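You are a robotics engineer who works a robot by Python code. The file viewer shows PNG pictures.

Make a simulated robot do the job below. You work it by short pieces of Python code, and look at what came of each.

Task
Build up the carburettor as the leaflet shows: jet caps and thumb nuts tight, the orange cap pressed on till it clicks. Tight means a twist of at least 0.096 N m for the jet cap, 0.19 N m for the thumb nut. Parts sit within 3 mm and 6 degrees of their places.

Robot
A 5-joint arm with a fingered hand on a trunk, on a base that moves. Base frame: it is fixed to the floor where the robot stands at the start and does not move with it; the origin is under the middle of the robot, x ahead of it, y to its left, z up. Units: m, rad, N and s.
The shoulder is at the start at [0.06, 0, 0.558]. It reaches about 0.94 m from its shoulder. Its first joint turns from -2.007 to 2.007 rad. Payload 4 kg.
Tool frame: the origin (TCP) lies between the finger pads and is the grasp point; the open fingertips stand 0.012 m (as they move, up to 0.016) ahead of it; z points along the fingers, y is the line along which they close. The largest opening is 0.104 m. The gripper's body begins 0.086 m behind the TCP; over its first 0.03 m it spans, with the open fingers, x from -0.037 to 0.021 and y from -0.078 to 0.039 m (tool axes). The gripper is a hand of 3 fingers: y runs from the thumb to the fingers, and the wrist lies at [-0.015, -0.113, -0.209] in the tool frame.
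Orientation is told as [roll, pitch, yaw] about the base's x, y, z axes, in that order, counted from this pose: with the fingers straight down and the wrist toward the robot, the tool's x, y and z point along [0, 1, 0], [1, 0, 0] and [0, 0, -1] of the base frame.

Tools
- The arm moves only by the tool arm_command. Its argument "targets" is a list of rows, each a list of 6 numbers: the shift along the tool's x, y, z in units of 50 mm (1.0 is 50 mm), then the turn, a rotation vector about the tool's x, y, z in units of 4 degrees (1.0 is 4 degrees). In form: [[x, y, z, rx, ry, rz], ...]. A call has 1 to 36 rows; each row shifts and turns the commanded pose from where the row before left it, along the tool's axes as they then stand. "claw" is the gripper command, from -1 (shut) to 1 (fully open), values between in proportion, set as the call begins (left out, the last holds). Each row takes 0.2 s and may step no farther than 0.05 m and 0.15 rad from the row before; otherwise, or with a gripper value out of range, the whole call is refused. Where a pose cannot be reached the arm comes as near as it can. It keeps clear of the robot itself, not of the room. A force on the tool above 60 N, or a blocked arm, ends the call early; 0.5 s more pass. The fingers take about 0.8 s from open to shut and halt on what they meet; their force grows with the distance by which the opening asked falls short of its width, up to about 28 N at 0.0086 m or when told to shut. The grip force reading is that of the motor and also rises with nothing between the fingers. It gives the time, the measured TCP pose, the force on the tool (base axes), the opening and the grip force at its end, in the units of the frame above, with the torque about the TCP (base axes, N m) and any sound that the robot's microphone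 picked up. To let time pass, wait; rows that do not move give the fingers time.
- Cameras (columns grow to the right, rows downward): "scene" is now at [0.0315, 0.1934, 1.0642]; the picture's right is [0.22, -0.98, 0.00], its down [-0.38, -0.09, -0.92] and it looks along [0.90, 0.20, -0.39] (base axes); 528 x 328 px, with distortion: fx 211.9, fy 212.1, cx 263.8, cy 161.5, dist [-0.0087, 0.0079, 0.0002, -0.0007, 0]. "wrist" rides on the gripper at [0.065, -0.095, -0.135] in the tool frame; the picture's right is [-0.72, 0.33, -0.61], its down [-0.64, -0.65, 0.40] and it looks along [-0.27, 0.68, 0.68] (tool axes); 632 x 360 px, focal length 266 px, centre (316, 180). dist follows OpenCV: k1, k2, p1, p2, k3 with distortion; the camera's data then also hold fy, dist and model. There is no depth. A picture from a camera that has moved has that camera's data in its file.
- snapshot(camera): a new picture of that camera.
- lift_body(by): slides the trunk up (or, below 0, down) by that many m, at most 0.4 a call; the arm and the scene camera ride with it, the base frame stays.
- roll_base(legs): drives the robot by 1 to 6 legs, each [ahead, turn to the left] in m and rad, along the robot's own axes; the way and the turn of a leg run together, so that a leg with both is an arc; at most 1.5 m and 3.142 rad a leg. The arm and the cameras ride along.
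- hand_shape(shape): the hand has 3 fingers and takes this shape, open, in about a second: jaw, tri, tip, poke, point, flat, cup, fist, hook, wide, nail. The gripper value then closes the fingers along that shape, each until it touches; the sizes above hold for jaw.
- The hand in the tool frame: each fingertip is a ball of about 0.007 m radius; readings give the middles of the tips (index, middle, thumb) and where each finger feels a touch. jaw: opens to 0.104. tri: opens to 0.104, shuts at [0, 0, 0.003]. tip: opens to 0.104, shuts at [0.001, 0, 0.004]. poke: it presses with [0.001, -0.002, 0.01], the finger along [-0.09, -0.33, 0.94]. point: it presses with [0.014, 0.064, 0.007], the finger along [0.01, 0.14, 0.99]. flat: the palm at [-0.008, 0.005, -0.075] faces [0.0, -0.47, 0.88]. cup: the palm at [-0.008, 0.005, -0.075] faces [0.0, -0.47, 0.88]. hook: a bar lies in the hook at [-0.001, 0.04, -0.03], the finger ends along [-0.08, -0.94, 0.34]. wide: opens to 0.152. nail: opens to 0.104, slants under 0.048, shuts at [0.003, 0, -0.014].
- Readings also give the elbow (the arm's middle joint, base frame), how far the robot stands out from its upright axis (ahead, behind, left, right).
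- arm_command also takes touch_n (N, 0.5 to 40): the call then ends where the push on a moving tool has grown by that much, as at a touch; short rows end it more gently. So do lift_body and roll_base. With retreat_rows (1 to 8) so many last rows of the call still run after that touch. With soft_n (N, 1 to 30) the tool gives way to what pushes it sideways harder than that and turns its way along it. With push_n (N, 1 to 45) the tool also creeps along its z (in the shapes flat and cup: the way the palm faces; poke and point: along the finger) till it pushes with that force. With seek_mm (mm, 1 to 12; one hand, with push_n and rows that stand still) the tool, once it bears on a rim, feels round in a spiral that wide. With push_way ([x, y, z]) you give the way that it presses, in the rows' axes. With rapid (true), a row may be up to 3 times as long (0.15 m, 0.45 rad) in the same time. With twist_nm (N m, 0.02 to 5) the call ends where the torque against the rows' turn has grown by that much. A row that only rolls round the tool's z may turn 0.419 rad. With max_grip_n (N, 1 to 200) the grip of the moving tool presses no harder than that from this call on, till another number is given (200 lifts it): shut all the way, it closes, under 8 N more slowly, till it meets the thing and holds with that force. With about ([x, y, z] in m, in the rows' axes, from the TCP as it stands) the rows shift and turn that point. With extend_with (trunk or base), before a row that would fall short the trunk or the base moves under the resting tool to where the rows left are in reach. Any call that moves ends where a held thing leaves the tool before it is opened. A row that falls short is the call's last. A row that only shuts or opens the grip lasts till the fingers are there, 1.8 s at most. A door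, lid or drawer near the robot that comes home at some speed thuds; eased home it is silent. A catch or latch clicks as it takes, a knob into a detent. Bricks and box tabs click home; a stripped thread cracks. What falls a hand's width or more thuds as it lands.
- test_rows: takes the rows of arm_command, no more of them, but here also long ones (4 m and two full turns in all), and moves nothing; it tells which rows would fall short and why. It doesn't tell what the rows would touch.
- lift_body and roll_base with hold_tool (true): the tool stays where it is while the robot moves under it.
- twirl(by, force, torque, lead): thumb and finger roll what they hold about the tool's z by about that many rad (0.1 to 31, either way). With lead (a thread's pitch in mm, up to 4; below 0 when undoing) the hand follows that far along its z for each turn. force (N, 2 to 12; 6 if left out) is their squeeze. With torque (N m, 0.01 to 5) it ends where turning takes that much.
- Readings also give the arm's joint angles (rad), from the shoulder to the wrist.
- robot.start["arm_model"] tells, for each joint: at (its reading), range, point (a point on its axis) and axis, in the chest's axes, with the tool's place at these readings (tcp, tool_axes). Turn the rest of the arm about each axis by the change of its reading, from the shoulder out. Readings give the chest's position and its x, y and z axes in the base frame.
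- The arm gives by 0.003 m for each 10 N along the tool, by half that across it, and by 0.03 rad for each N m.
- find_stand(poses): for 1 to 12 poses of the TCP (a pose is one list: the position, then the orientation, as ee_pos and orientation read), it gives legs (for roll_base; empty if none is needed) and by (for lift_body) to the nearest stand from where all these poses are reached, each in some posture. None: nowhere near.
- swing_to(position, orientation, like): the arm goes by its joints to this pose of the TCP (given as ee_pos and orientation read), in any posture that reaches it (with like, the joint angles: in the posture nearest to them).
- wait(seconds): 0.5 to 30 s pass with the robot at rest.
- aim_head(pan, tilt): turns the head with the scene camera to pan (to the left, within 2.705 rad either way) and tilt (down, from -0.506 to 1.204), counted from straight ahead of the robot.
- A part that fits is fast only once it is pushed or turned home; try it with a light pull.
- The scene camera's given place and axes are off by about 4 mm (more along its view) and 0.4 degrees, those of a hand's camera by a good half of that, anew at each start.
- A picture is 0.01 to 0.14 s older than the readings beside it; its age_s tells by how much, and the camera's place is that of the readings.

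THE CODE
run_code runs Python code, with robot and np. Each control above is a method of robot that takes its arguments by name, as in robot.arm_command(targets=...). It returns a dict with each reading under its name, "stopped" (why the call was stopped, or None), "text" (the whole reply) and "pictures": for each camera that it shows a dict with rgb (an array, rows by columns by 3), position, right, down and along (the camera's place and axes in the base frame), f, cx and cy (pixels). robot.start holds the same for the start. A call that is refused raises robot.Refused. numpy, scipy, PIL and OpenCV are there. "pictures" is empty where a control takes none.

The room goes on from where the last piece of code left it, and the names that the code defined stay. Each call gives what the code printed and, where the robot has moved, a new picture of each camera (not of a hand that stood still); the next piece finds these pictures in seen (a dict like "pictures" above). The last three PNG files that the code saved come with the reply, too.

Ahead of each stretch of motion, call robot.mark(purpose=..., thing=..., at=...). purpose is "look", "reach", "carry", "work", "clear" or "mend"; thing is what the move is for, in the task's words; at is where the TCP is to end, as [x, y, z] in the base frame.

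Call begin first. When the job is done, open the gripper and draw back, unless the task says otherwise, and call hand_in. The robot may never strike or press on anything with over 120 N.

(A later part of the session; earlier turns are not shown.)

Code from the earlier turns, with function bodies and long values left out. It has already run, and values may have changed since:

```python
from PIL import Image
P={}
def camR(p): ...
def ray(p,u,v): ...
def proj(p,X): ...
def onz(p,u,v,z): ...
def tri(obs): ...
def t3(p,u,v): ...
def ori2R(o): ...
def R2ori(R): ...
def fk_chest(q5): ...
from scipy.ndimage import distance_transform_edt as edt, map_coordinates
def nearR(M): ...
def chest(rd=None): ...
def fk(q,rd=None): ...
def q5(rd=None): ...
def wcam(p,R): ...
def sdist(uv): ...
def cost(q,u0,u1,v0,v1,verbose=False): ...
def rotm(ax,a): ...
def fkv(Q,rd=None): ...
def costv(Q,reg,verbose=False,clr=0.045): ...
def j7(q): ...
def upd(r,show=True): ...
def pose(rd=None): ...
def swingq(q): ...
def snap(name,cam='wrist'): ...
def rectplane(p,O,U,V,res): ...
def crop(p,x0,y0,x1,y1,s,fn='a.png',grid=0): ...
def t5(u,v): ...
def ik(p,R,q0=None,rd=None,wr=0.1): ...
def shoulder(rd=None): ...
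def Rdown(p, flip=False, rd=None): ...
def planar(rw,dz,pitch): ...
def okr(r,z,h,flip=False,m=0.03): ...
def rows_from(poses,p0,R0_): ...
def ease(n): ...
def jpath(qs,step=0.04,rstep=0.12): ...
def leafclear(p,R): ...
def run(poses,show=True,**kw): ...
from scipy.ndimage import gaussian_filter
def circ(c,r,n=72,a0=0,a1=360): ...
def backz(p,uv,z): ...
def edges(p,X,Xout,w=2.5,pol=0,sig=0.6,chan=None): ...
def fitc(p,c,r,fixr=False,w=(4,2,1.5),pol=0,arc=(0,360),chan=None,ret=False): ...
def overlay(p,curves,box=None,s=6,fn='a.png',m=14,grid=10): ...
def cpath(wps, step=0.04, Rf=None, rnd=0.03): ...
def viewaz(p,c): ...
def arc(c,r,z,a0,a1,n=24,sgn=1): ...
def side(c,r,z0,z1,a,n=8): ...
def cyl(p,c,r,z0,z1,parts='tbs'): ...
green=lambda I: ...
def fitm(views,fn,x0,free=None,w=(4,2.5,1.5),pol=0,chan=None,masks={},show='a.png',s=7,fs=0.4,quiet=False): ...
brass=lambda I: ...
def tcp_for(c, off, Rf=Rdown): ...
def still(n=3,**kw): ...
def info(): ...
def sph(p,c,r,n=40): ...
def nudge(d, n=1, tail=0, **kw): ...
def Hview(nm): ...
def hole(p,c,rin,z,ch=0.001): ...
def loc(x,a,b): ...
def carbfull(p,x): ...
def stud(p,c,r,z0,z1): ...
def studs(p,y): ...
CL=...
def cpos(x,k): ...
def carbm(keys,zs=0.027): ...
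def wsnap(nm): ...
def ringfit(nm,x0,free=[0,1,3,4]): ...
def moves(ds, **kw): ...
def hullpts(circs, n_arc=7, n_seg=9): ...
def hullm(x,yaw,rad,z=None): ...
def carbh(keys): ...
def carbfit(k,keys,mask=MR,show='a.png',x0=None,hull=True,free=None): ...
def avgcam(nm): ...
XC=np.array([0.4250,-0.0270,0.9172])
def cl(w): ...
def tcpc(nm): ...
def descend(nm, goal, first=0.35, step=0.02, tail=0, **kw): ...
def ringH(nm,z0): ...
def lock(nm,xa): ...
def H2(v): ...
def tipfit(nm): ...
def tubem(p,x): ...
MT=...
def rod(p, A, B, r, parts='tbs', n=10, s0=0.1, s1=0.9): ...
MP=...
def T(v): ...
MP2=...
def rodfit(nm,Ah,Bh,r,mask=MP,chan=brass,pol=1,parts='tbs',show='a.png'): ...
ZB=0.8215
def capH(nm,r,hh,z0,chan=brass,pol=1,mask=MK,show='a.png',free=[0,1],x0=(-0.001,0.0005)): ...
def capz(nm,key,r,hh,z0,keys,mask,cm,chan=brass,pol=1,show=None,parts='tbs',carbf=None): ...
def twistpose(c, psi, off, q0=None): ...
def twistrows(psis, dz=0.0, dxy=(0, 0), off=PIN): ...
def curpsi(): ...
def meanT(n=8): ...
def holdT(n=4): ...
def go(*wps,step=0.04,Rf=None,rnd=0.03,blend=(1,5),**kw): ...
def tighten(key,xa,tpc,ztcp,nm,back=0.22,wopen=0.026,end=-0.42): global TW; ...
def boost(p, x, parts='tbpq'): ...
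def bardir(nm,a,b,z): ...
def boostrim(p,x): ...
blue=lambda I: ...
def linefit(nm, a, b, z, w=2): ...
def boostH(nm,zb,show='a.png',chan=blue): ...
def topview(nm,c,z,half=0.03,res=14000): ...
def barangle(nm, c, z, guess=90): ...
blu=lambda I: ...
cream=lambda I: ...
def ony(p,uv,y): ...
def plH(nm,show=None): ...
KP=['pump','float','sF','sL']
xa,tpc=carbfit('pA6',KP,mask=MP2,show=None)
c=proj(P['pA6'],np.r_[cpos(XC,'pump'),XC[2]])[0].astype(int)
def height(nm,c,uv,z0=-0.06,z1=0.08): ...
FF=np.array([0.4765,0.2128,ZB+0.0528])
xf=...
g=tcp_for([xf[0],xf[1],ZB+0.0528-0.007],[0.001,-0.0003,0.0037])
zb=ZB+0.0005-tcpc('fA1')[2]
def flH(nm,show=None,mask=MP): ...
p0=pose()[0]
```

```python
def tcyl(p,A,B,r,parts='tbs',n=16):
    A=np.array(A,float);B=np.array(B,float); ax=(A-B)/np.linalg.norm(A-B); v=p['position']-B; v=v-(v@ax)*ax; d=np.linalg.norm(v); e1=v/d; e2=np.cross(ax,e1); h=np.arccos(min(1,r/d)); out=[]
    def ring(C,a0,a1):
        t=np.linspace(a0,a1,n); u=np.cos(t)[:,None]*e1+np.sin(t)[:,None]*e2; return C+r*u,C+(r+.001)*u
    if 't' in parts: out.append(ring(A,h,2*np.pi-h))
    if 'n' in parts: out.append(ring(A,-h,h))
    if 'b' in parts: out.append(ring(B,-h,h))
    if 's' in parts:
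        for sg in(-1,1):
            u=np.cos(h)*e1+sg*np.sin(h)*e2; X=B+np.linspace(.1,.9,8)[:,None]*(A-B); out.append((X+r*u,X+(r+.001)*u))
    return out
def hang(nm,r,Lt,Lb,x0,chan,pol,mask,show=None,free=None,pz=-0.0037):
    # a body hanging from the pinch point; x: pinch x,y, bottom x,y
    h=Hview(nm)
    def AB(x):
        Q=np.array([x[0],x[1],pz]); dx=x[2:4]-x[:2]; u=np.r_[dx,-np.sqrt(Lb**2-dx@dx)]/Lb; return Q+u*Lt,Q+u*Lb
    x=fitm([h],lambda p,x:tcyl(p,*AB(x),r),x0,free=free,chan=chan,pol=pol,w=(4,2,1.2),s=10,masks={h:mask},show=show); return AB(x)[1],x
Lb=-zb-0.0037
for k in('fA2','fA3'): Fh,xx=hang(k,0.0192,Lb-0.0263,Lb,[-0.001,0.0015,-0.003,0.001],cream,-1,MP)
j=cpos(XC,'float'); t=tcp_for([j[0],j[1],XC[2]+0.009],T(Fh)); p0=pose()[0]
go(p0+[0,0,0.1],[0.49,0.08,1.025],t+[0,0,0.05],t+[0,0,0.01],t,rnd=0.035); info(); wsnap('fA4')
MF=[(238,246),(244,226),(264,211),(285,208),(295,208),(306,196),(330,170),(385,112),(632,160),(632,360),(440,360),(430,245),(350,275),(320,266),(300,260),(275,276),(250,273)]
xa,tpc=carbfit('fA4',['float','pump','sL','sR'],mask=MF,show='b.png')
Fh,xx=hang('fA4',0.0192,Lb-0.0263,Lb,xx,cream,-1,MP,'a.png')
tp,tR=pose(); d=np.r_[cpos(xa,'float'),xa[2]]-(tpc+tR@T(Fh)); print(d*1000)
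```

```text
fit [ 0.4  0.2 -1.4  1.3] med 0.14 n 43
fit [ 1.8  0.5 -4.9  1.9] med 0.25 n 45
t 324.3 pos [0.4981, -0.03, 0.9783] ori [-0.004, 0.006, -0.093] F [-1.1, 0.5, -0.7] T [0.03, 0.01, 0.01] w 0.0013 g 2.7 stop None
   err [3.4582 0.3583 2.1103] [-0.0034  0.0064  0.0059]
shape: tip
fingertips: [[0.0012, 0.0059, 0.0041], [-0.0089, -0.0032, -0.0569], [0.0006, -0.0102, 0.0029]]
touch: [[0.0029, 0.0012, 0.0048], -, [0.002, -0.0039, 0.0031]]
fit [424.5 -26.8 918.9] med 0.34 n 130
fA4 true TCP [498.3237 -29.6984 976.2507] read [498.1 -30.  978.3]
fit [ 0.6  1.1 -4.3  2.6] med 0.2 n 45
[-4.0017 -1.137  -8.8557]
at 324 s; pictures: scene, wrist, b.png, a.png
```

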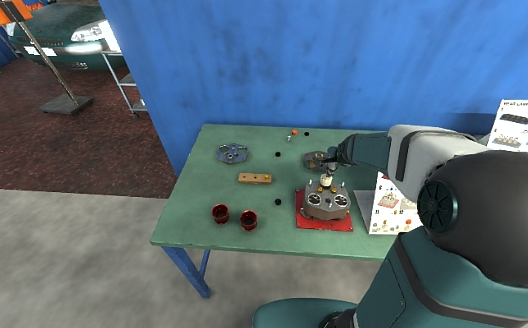

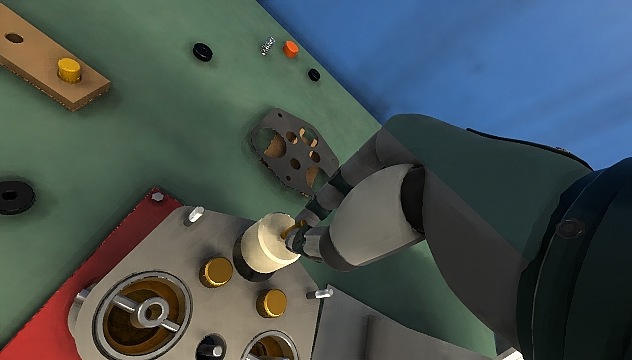

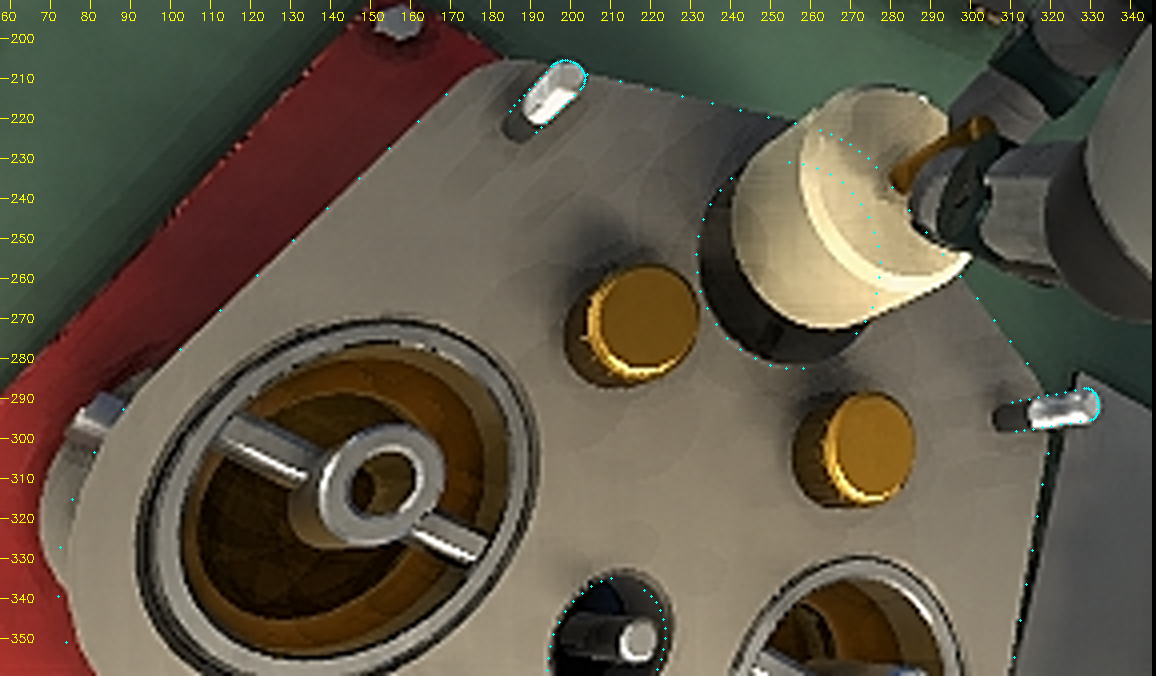

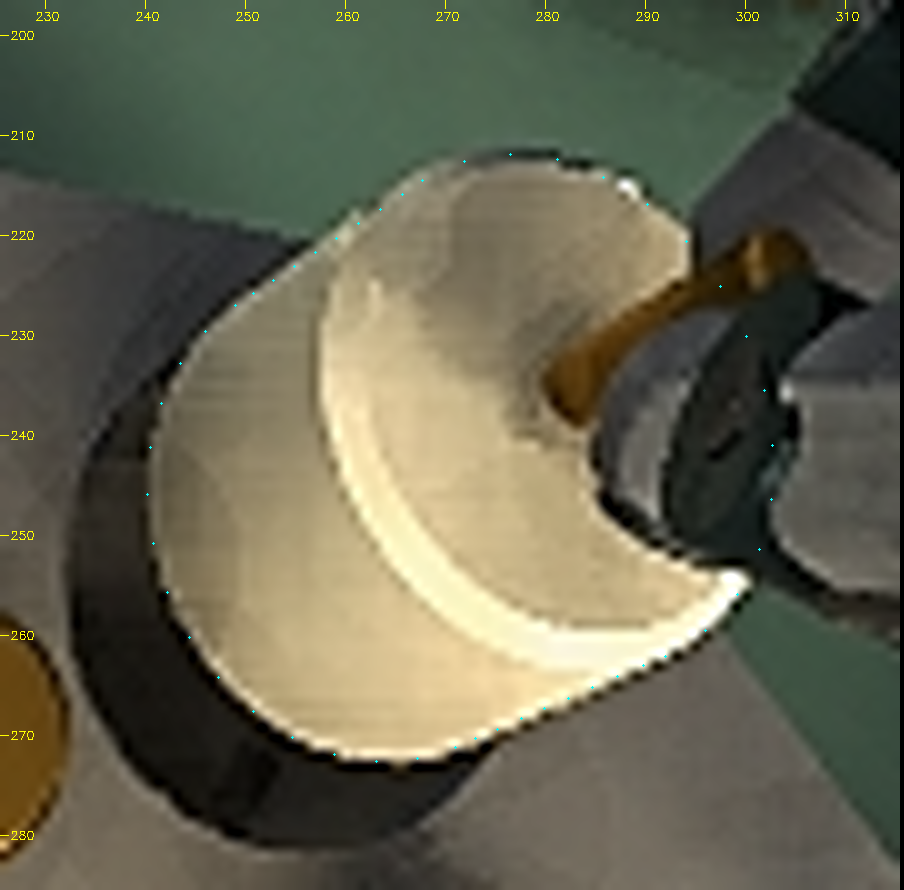

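```python
c=cpos(xa,'float'); xl=fitm(['fA4'],lambda p,x:hole(p,x[:2],0.0197,xa[2])[:1],c,masks={'fA4':MF},w=(3,2,1.2),pol=1,show=None); print((xl-c)*1000)
Fh,xx=hang('fA4',0.0192,Lb-0.0263,Lb,[-0.0008,0.002,-0.0043,0.0026],cream,-1,MP,free=[2,3])
d=np.r_[xl,xa[2]]-(tpc+tR@T(Fh)); print(d*1000)
moves([[d[0],d[1],-0.002],[0,0,-0.002],[0,0,-0.003],[0,0,-0.003],[0,0,-0.003]]+[[-0.0005,0,-0.005]]*6+[[0,0,-0.003]],touch_n=2); info(); wsnap('fA5')
xa,tpc=carbfit('fA5',['pump','sL','sR'],mask=MF,show=None); print((np.r_[cpos(xa,'float'),xa[2]]-tpc)*1000)
crop('fA5',230,190,335,290,10,'a.png',10)
```

```text
fit [490.2 -27.6] med 0.06 n 18
[0.668  0.2629]
fit [-0.8  2.  -3.8  2.4] med 0.25 n 43
[-3.8079 -0.636  -8.6708]
t 327.1 pos [0.4894, -0.0319, 0.932] ori [0.001, 0.004, -0.099] F [-0.3, 0.0, -0.1] T [0.04, 0.02, 0.0] w 0.0003 g 3.5 stop None
shape: tip
fingertips: [[0.0022, 0.0056, 0.004], [-0.0088, -0.003, -0.053], [0.0, -0.0082, 0.0035]]
touch: [[0.0035, 0.0012, 0.0048], -, [0.0034, -0.0037, 0.0032]]
fit [425.  -28.  917.8] med 0.25 n 112
fA5 true TCP [489.9872 -30.6629 931.1136] read [489.4 -31.9 932. ]
[  0.0052   2.6684 -13.9136]
at 327 s; pictures: scene, wrist, a.png
```

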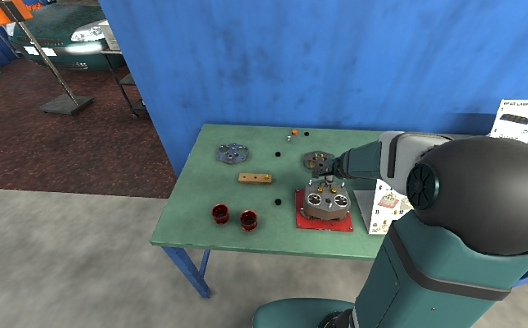

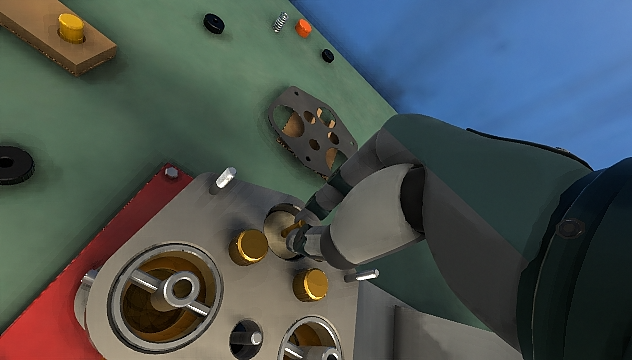

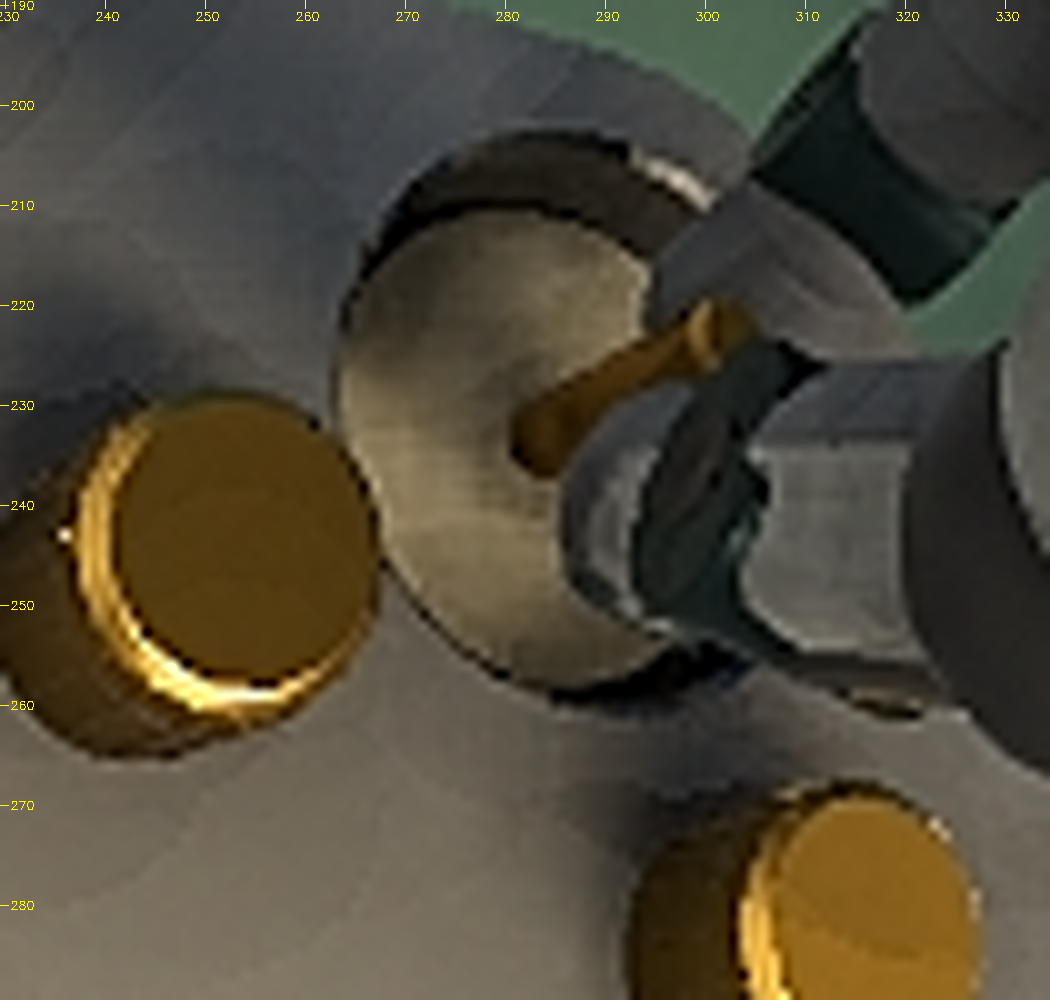

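```python
robot.mark(purpose='clear',thing='float',at=[0.49,-0.03,0.98])
still(1,claw=cl(0.011))
go(pose()[0]+[0.0,0,0.03],[0.5,-0.022,0.975],step=0.025); wsnap('fA6')
xa,tpc=carbfit('fA6',['float','pump','sL','sR'],mask=MP2,show=None); lock('fA6',xa)
c=proj(P['fA6'],np.r_[cpos(XC,'float'),XC[2]])[0].astype(int)
Image.fromarray(np.hstack([crop('fA6',c[0]-35,c[1]-35,c[0]+35,c[1]+35,10,None,10),crop('rB0',365,255,435,325,10,None,10)])).save('a.png')
crop('fA5',260,5,320,45,16,'b.png',10)
```

```text
t 328.4 pos [0.4893, -0.0318, 0.932] ori [0.001, 0.004, -0.099] F [-0.5, 0.2, 0.1] T [0.0, -0.05, -0.03] w 0.0095 g 0.1 stop None
t 329.7 pos [0.5007, -0.0211, 0.9751] ori [0.001, 0.004, -0.081] F [0.0, -0.1, 0.0] T [0.01, 0.03, -0.02] w 0.0095 g 0.1 stop None
   err [0.7 0.9 0.1] [ 0.0013  0.0039 -0.0009]
fit [424.1 -27.  920.2] med 0.28 n 135
fA6 true TCP [501.0108 -21.0947 971.8877] read [500.7 -21.1 975.1]
at 330 s; pictures: scene, wrist, a.png, b.png
```

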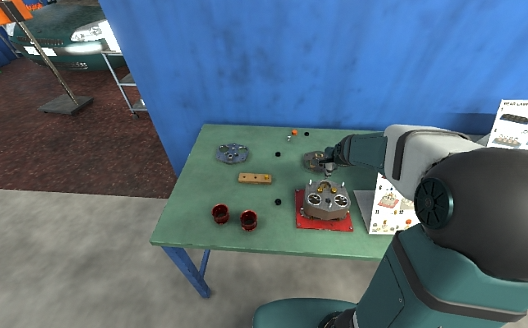

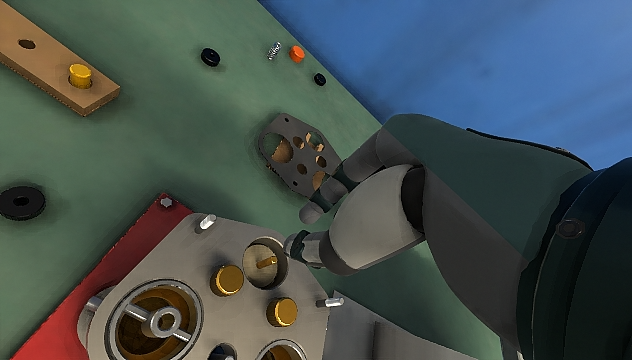

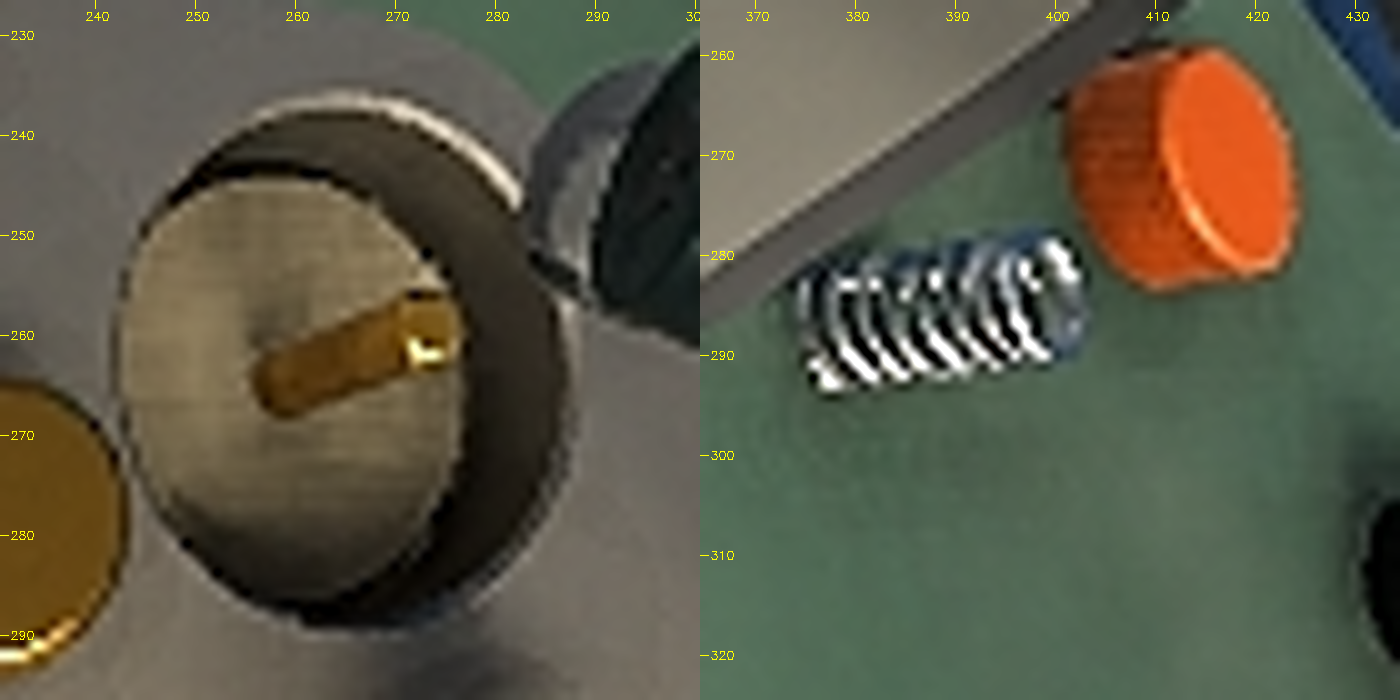

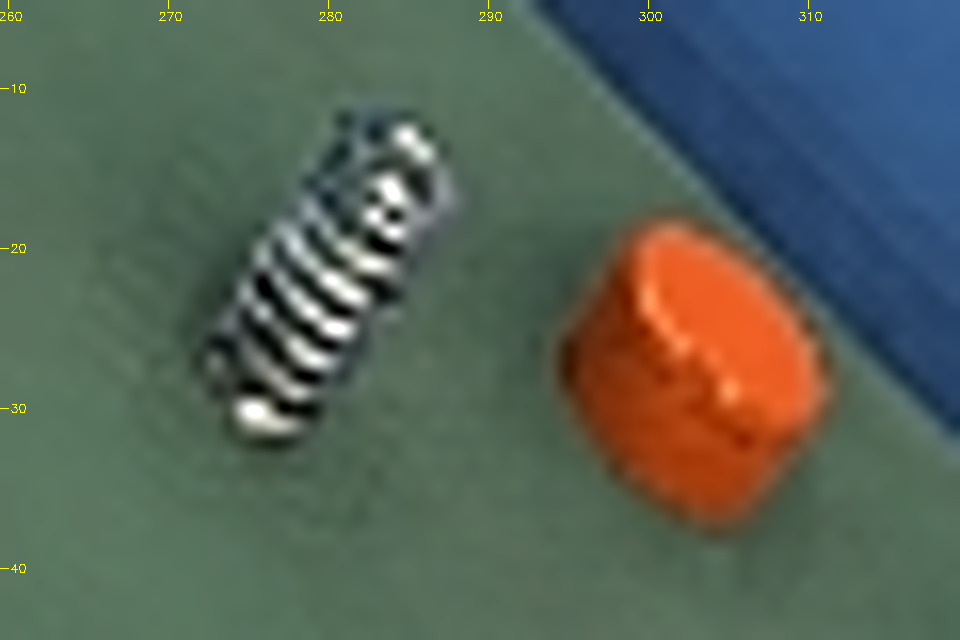

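```python
P['fA6']['position']=P['fA6']['position']-(XC-xa)
def carb2(keys):
    f=carbh(keys)
    return lambda p,x: f(p,x)+sum([cyl(p,cpos(x,k),0.0094,x[2]+.0007,x[2]+0.0135,'tbs') for k in('jetL','jetR')],[])
xa=fitm(['fA6'],carb2(['float','sL','sR']),XC,masks={'fA6':MP2},w=(4,2,1.2),show='b.png'); lock('fA6',xa)
print('pin top',height('fA6',cpos(XC,'float'),(273.6,259.3)))
c=backz(P['rB0'],(378,287),ZB)[0]; print(c,backz(P['fA5'],(275.8,28.7),ZB)); print('spring top',height('rB0',c[:2],(399.5,284),-0.1,0)[0]+XC[2]-ZB)
SP=np.array([0.866,0.086,ZB+0.032])
robot.mark(purpose='reach',thing='spring',at=[SP[0],SP[1],SP[2]-0.002])
go([0.65,0.02,0.98],[SP[0]-0.07,SP[1],0.915],rnd=0.06,claw=cl(0.03))
r=upd(robot.roll_base(legs=[[0.07,0]])); print(r['robot x, y, heading'],r['chest position'])
go(SP+[0,0,0.025],step=0.025); wsnap('sA0'); crop('sA0',235,195,335,285,10,'a.png',10)
```

```text
fit [425.2 -27.2 918.9] med 0.33 n 216
pin top (np.float64(0.0108), np.float64(0.14))
[0.8619 0.087  0.8215] [[0.864  0.0873 0.8215]]
spring top 0.030000000000000027
t 332.1 pos [0.7951, 0.0857, 0.9139] ori [-0.001, 0.001, 0.094] F [0.1, -0.4, 0.1] T [0.0, -0.04, 0.0] w 0.026 g 0.0 stop None
   err [-0.9 -0.3 -1.1] [-0.0011  0.0009  0.0027]
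t 333.5 pos [0.8643, 0.0833, 0.9131] ori [-0.003, -0.003, 0.092] F [0.0, 0.3, 1.0] T [0.03, 0.0, -0.01] w 0.026 g 0.0 stop None
[0.0391, 0.0015, 0.003] [0.0386, -0.0004, 1.0452]
t 334.5 pos [0.8663, 0.087, 0.8786] ori [0.0, 0.001, 0.094] F [0.0, -0.2, -0.8] T [-0.03, 0.02, 0.04] w 0.026 g 0.1 stop None
   err [0.3 1.  0.1] [-0.0001  0.001   0.0013]
at 334 s; pictures: scene, wrist, b.png, a.png
```

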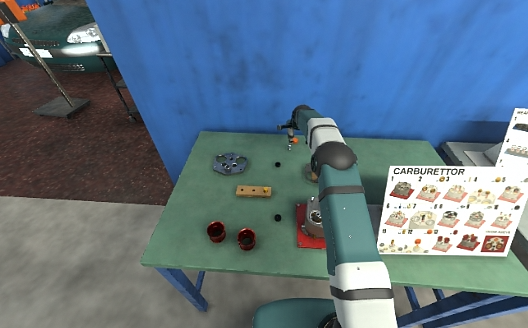

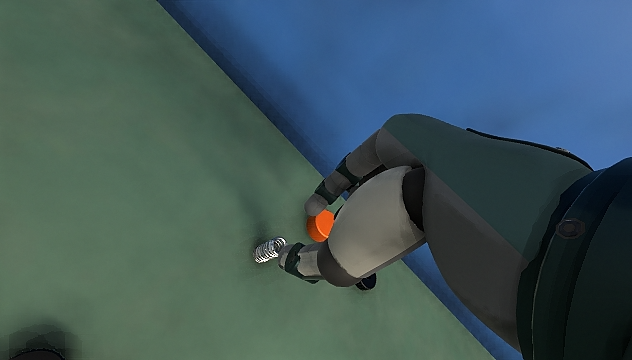

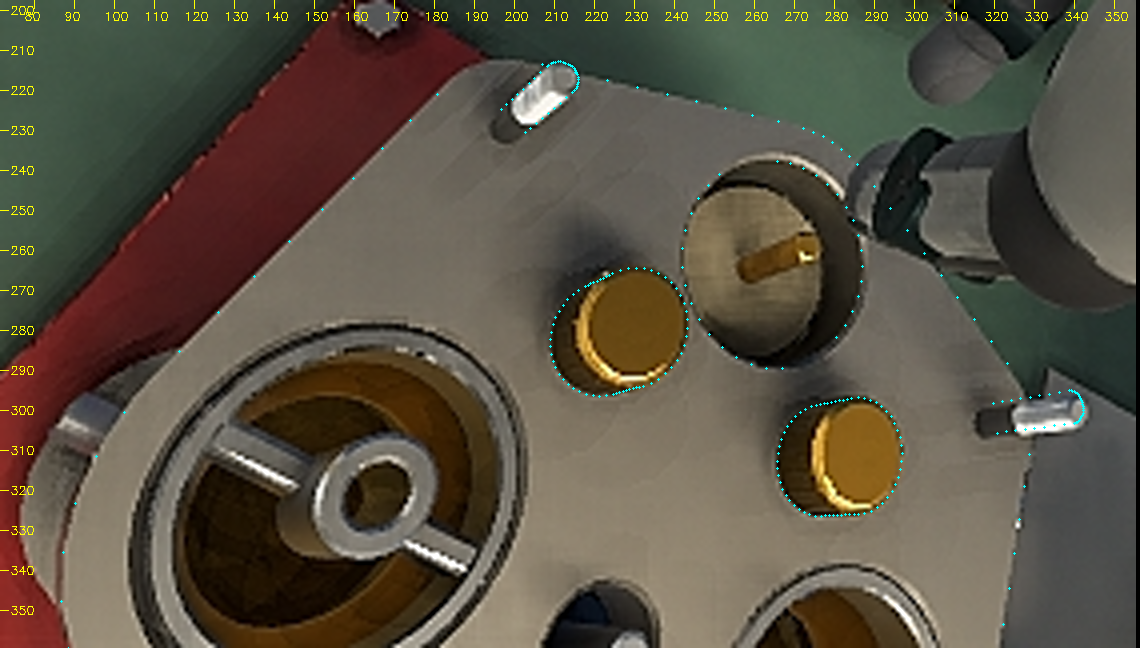

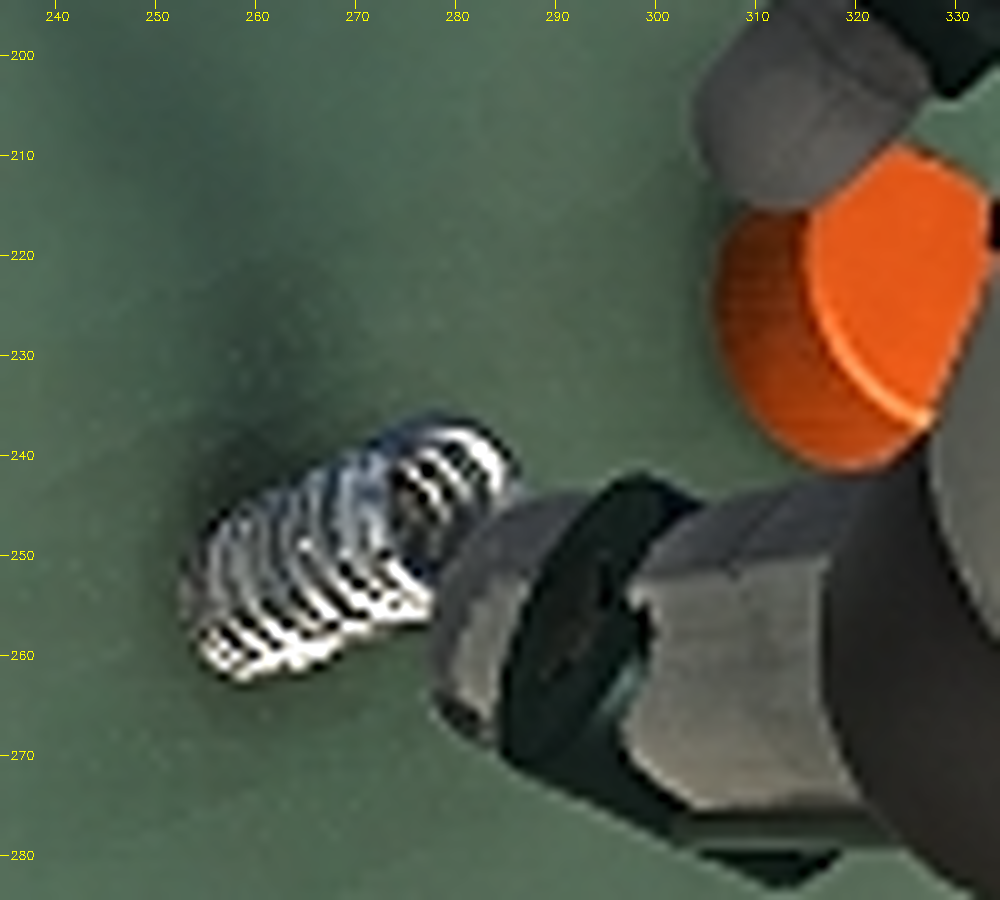

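```python
ngreen=lambda I:np.clip((I[...,1]-0.5*I[...,0]-0.5*I[...,2])/(I[...,1]+20)*500,0,90)
xs=fitm(['sA0'],lambda p,x:cyl(p,x[:2],x[2],ZB+.0005,ZB+x[3],'tbs'),[0.863,0.087,0.0072,0.030],chan=ngreen,pol=1,w=(4,2,1.5),s=14,masks={'sA0':MT},show='b.png')
g=tcp_for([xs[0],xs[1],ZB+xs[3]-0.006],[0.0008,-0.0008,0.0037])
descend('sA0',g,first=0.4,step=0.012); wsnap('sA1'); crop('sA1',260,195,340,275,10,'a.png',10)
zb=ZB+0.0005-tcpc('sA1')[2]; h=Hview('sA1')
x=fitm([h],lambda p,x:cyl(p,x[:2],xs[2],zb,zb+xs[3],'tbs'),[-0.001,0.0008],chan=ngreen,pol=1,w=(3,2,1.5),masks={h:MT},show=None); print(zb)
```

```text
fit [859.3  86.1   6.7  29.1] med 0.15 n 56
t 335.7 pos [0.8599, 0.0853, 0.8477] ori [-0.002, 0.001, 0.092] F [0.4, -0.6, -0.6] T [-0.02, 0.04, 0.0] w 0.026 g 0.1 stop None
fit [-0.9  1.2] med 0.2 n 58
-0.02616736893251792
at 336 s; pictures: scene, wrist, b.png, a.png
```

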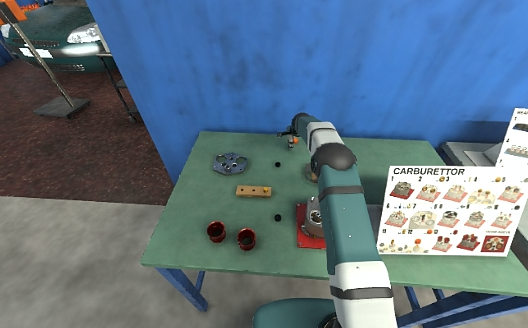

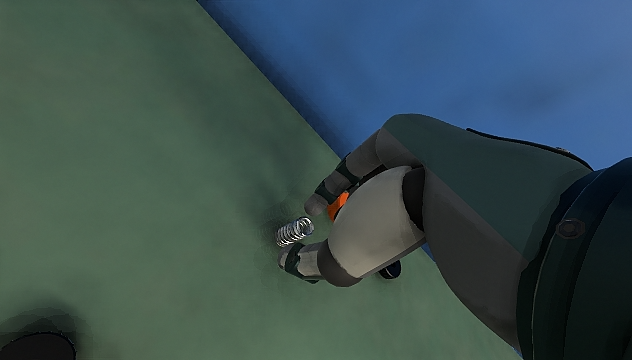

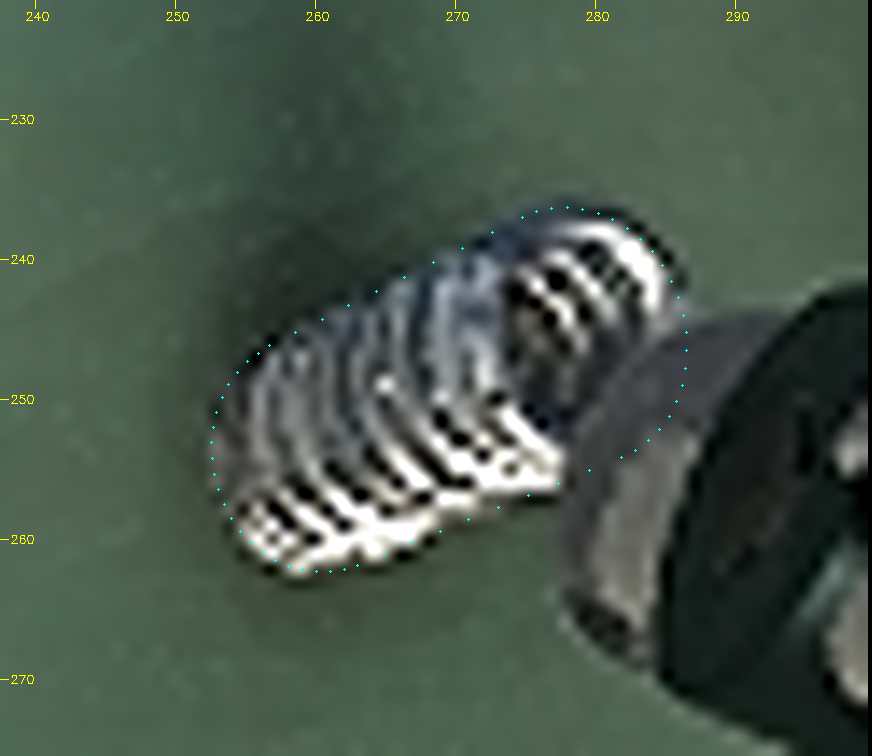

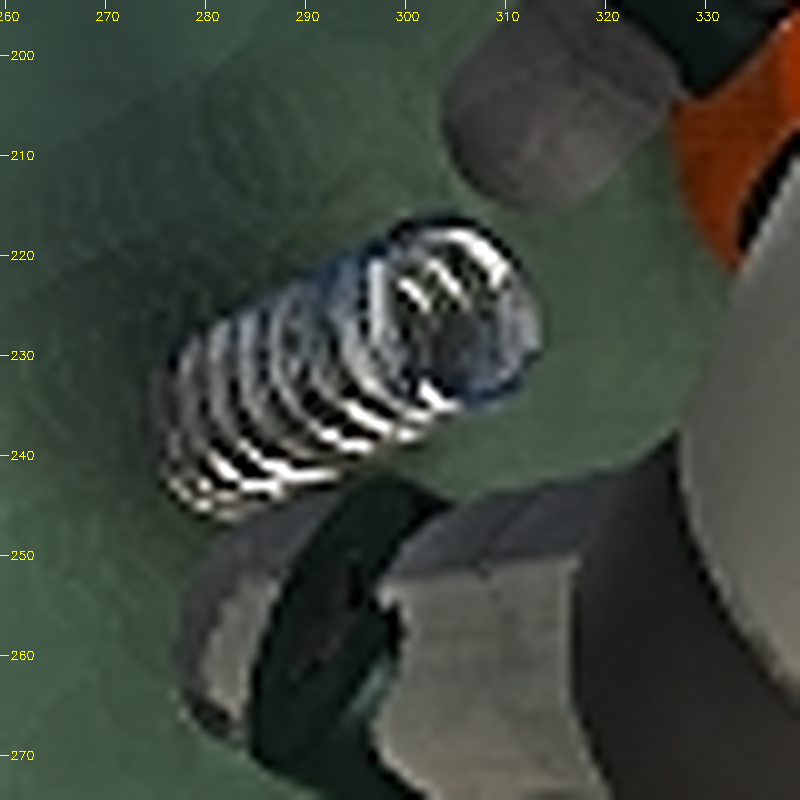

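```python
still(1,claw=-1,max_grip_n=6); info(); wsnap('sA2')
robot.mark(purpose='carry',thing='spring',at=[0.422,-0.028,0.94])
p0=pose()[0]
go(p0+[-0.003,0,0.07],[0.72,0.03,0.99],rnd=0.04); wsnap('sA3')
r=upd(robot.roll_base(legs=[[-0.075,0]])); print(r['robot x, y, heading'],r['chest position'])
MS=[(281,250),(283,240),(289,233),(297,230),(312,229),(312,221),(296,214),(299,205),(308,192),(330,165),(385,112),(632,160),(632,360),(440,360),(320,270),(290,260)]
def spH(nm,show=None,chan=ngreen,pol=1):
    h=Hview(nm); x=fitm([h],lambda p,x:rod(p,[x[0],x[1],zb+0.0286],[x[2],x[3],zb],0.0067),[-0.001,0.001,-0.001,0.001],chan=chan,pol=pol,w=(3,2,1.5),s=12,masks={h:MS},show=show); return np.array([x[2],x[3],zb])
spH('sA2'); Sh=spH('sA3')
j=cpos(XC,'pump'); t=tcp_for([j[0],j[1],XC[2]+0.02],T(Sh))
go([0.5,-0.02,1.0],t+[0,0,0.035],t+[0,0,0.01],t,rnd=0.03); info(); wsnap('sA4')
MSS=[(272,240),(276,228),(294,216),(296,206),(306,194),(330,168),(385,112),(632,160),(632,360),(440,360),(430,245),(350,278),(320,270),(295,262),(283,255)]
xa=fitm(['sA4'],carb2(['pump','float','sF','sL']),XC,masks={'sA4':MSS},w=(4,2,1.2),show='b.png'); tpc=tcpc('sA4')
Image.fromarray(np.hstack([crop(k,260,200,330,265,8,None,10) for k in('sA2','sA3','sA4')])).save('a.png')
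tp,tR=pose(); d=np.r_[cpos(xa,'pump'),xa[2]]-(tpc+tR@T(Sh)); print(d*1000)
```

```text
t 336.8 pos [0.8601, 0.0851, 0.848] ori [-0.002, 0.001, 0.092] F [-0.2, 0.1, 0.6] T [0.04, -0.01, 0.01] w 0.0 g 3.3 stop None
mean force: [-0.35, 0.1, 0.25]
shape: tip
fingertips: [[0.0013, 0.0045, 0.0039], [-0.0092, -0.0041, -0.0474], [0.0003, -0.0084, 0.0042]]
t 338.8 pos [0.7211, 0.0301, 0.9901] ori [0.002, 0.001, 0.021] F [-0.1, 0.4, -0.3] T [0.03, -0.02, 0.02] w 0.0 g 6.0 stop None
   err [1.1 0.1 0.1] [ 0.002   0.001  -0.0038]
t 340.1 pos [0.6449, 0.0296, 0.9922] ori [0.002, 0.001, 0.021] F [-1.5, -0.5, 0.1] T [0.0, 0.01, 0.02] w 0.0 g 6.2 stop None
[-0.0344, 0.0009, 0.004] [-0.0369, -0.0006, 1.0461]
fit [ 2.8  1.  -2.9  1.2] med 0.19 n 15
fit [ 0.3  4.7 -5.1 -9. ] med 0.19 n 10
t 342.2 pos [0.4272, -0.0177, 0.9613] ori [0.001, 0.005, -0.084] F [0.2, 0.9, -0.6] T [-0.01, 0.02, -0.01] w 0.0 g 6.0 stop None
   err [ 0.3924  0.7294 -2.0674] [ 0.0014  0.0049 -0.0027]
shape: tip
fingertips: [[0.0021, 0.0025, 0.0033], [-0.0087, -0.0028, -0.0584], [0.0013, -0.0078, 0.0026]]
fit [424.4 -26.6 918.2] med 0.17 n 225
[ -0.9368  -0.6168 -17.5983]
at 342 s; pictures: scene, wrist, b.png, a.png
```

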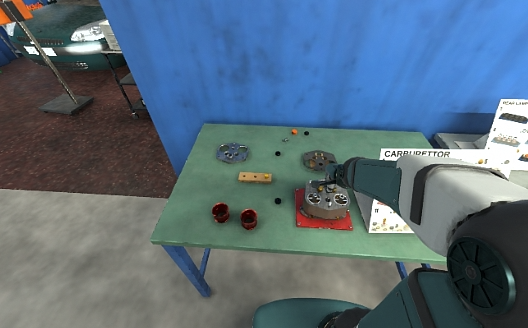

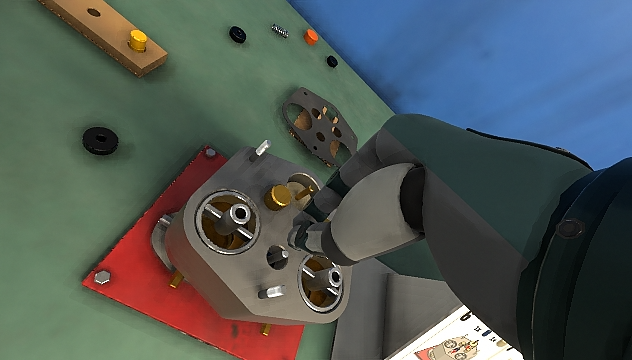

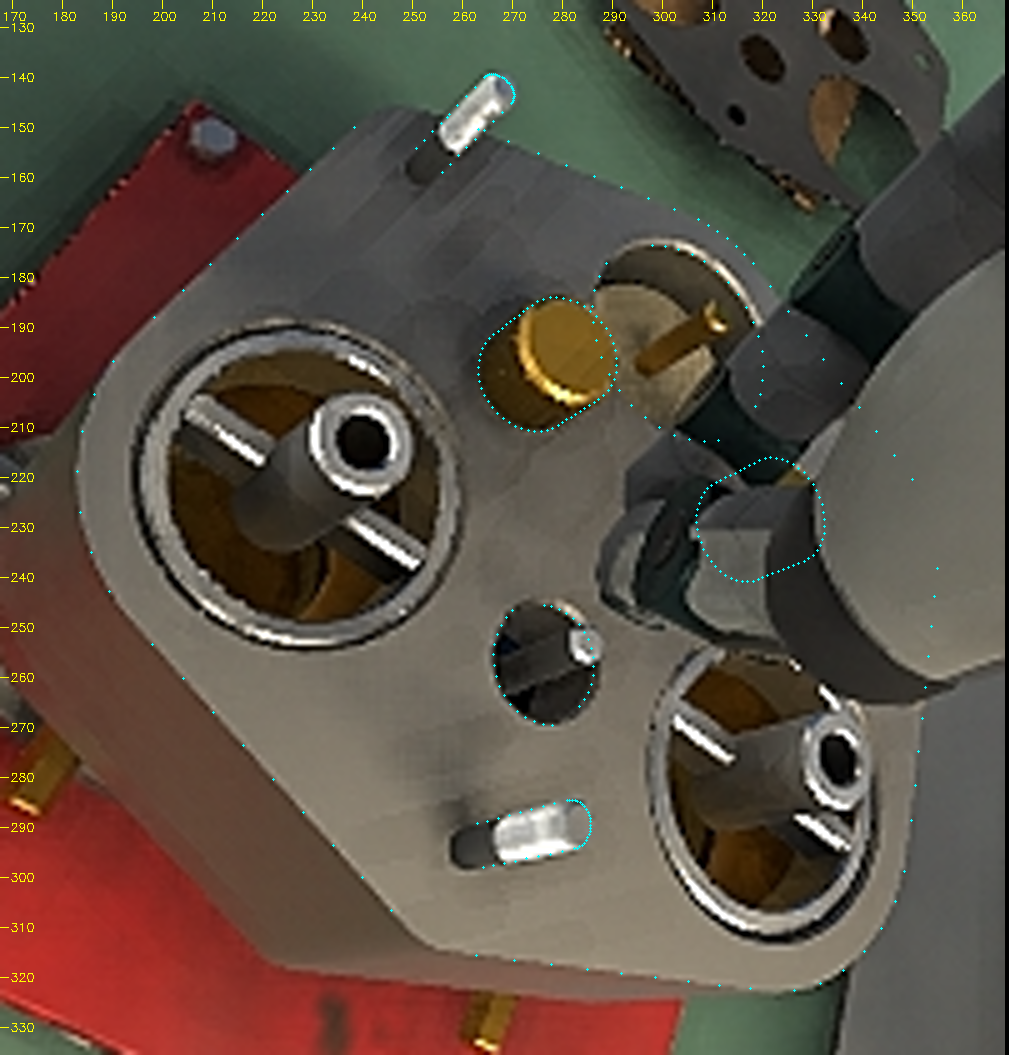

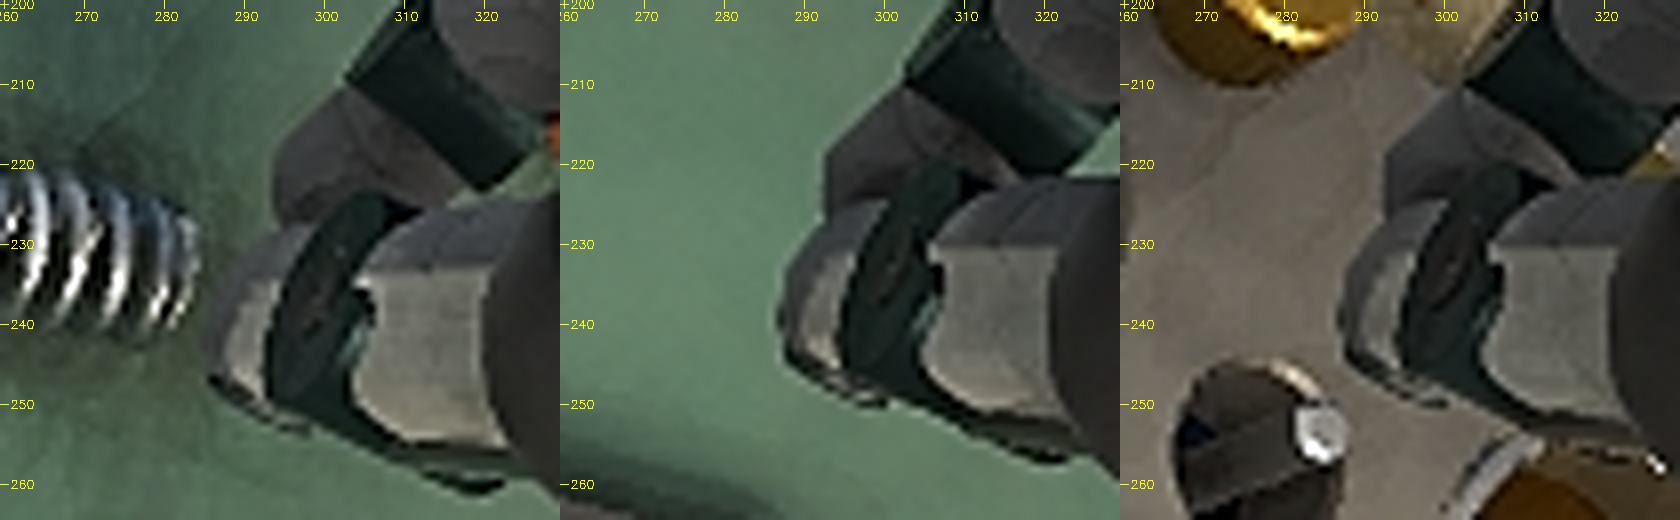

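```python
Image.fromarray(np.hstack([crop('sA2',230,195,310,265,10,None,10),crop('sA4',255,0,325,70,10,None,10)])).save('a.png')
Image.fromarray(P['sA3']['rgb']).resize((1264,720),Image.LANCZOS).save('b.png')
print(P['sA2']['rd']['text'])
```

```text
time: 336.8
ee_pos: [0.8601, 0.0851, 0.848]
orientation: [-0.002, 0.001, 0.092]
force: [-0.2, 0.1, 0.6]
mean force: [-0.35, 0.1, 0.25]
wrist_torque: [0.04, -0.01, 0.01]
gripper_width: 0.0
grip_force: 3.3
shape: tip
fingertips: [[0.0013, 0.0045, 0.0039], [-0.0092, -0.0041, -0.0474], [0.0003, -0.0084, 0.0042]]
joint angles: [-0.093, 1.075, 0.0, 0.934, 0.0, 0.487, -0.002]
elbow: [0.4129, 0.0297, 1.1747]
joints allow a turn about the tool's z of: [0.0, 0.0]
trunk travel left (down, up): [-0.559, 0.431]
robot x, y, heading: [0.039, 0.0015, 0.003]
stands out: [0.866, 0.286, 0.326, 0.326]
chest position: [0.0389, -0.0004, 1.0452]
chest axes: [[1.0, -0.001, 0.0], [0.001, 1.0, -0.0001], [0.0, 0.0001, 1.0]]
head pan, tilt: [0.051, 0.78]
at 342 s; pictures: a.png, b.png
```

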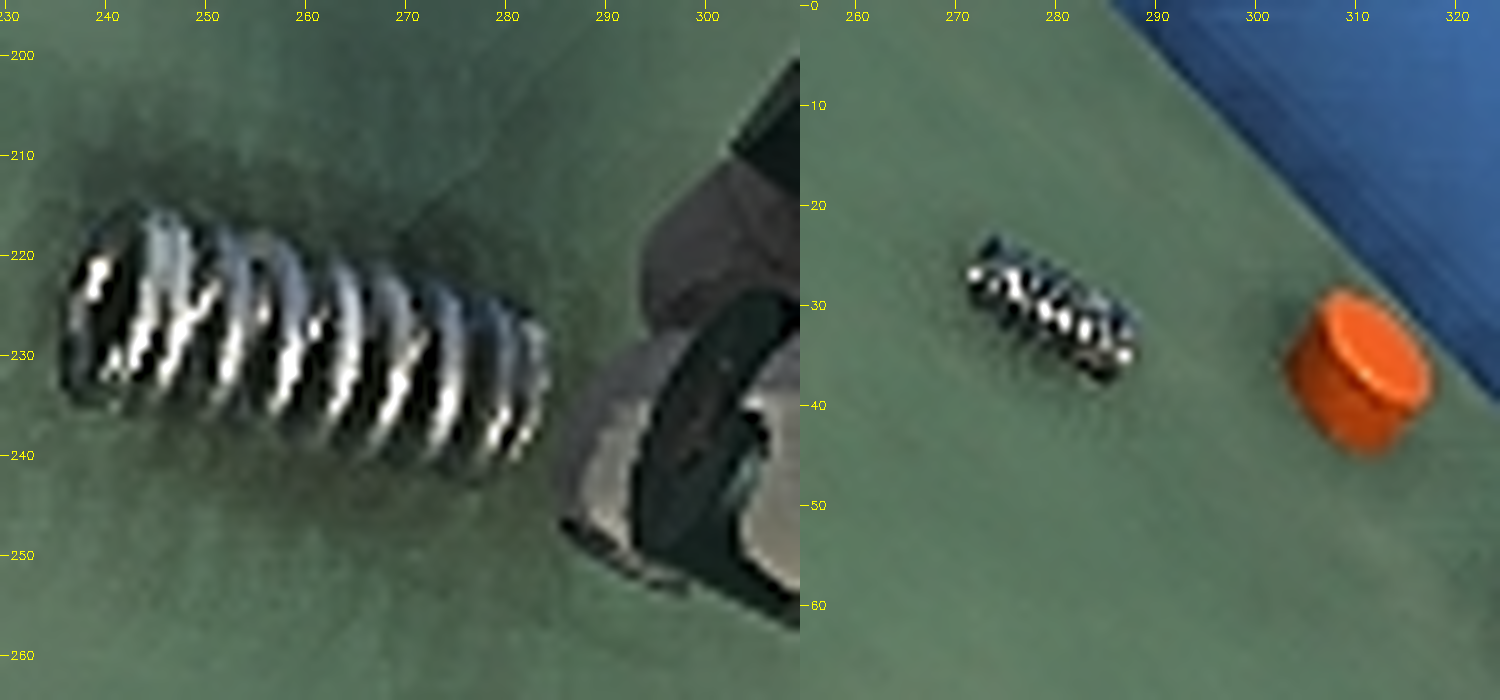

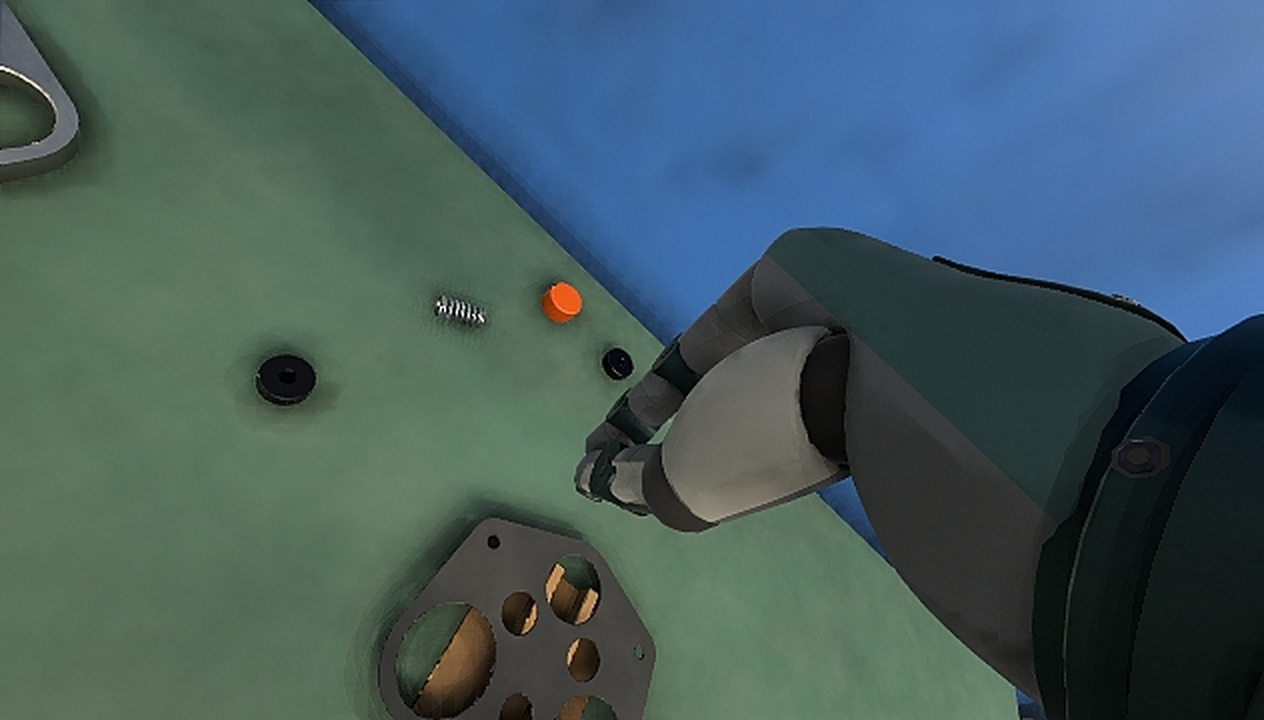

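```python
for nm,a,b in (('sA2',(241,225.5),(279.5,233.7)),('sA3',(219.3,153),(240.5,157.5)),('sA4',(273.3,26.5),(286,35))):
    A,B=backz(P[nm],[a,b],ZB+0.0067); d=A-B; print(nm,A,B,np.linalg.norm(d),np.degrees(np.arctan2(d[1],d[0])))
print(backz(P['sA3'],[(281,150.5),(308.5,181),(142.5,188)],ZB+0.008))
```

```text
sA2 [0.8416 0.1157 0.8282] [0.8565 0.0909 0.8282] 0.02894057254419943 121.13344857231748
sA3 [0.8409 0.1159 0.8282] [0.8582 0.0922 0.8282] 0.02927560925191845 126.14544704828332
sA4 [0.8441 0.1183 0.8282] [0.8547 0.0924 0.8282] 0.027942118679713603 112.36226242584391
[[ 0.9202  0.0542  0.8295]
 [ 0.9111 -0.0104  0.8295]
 [ 0.7437  0.1434  0.8295]]
at 342 s; pictures: none, as the robot has not moved
```

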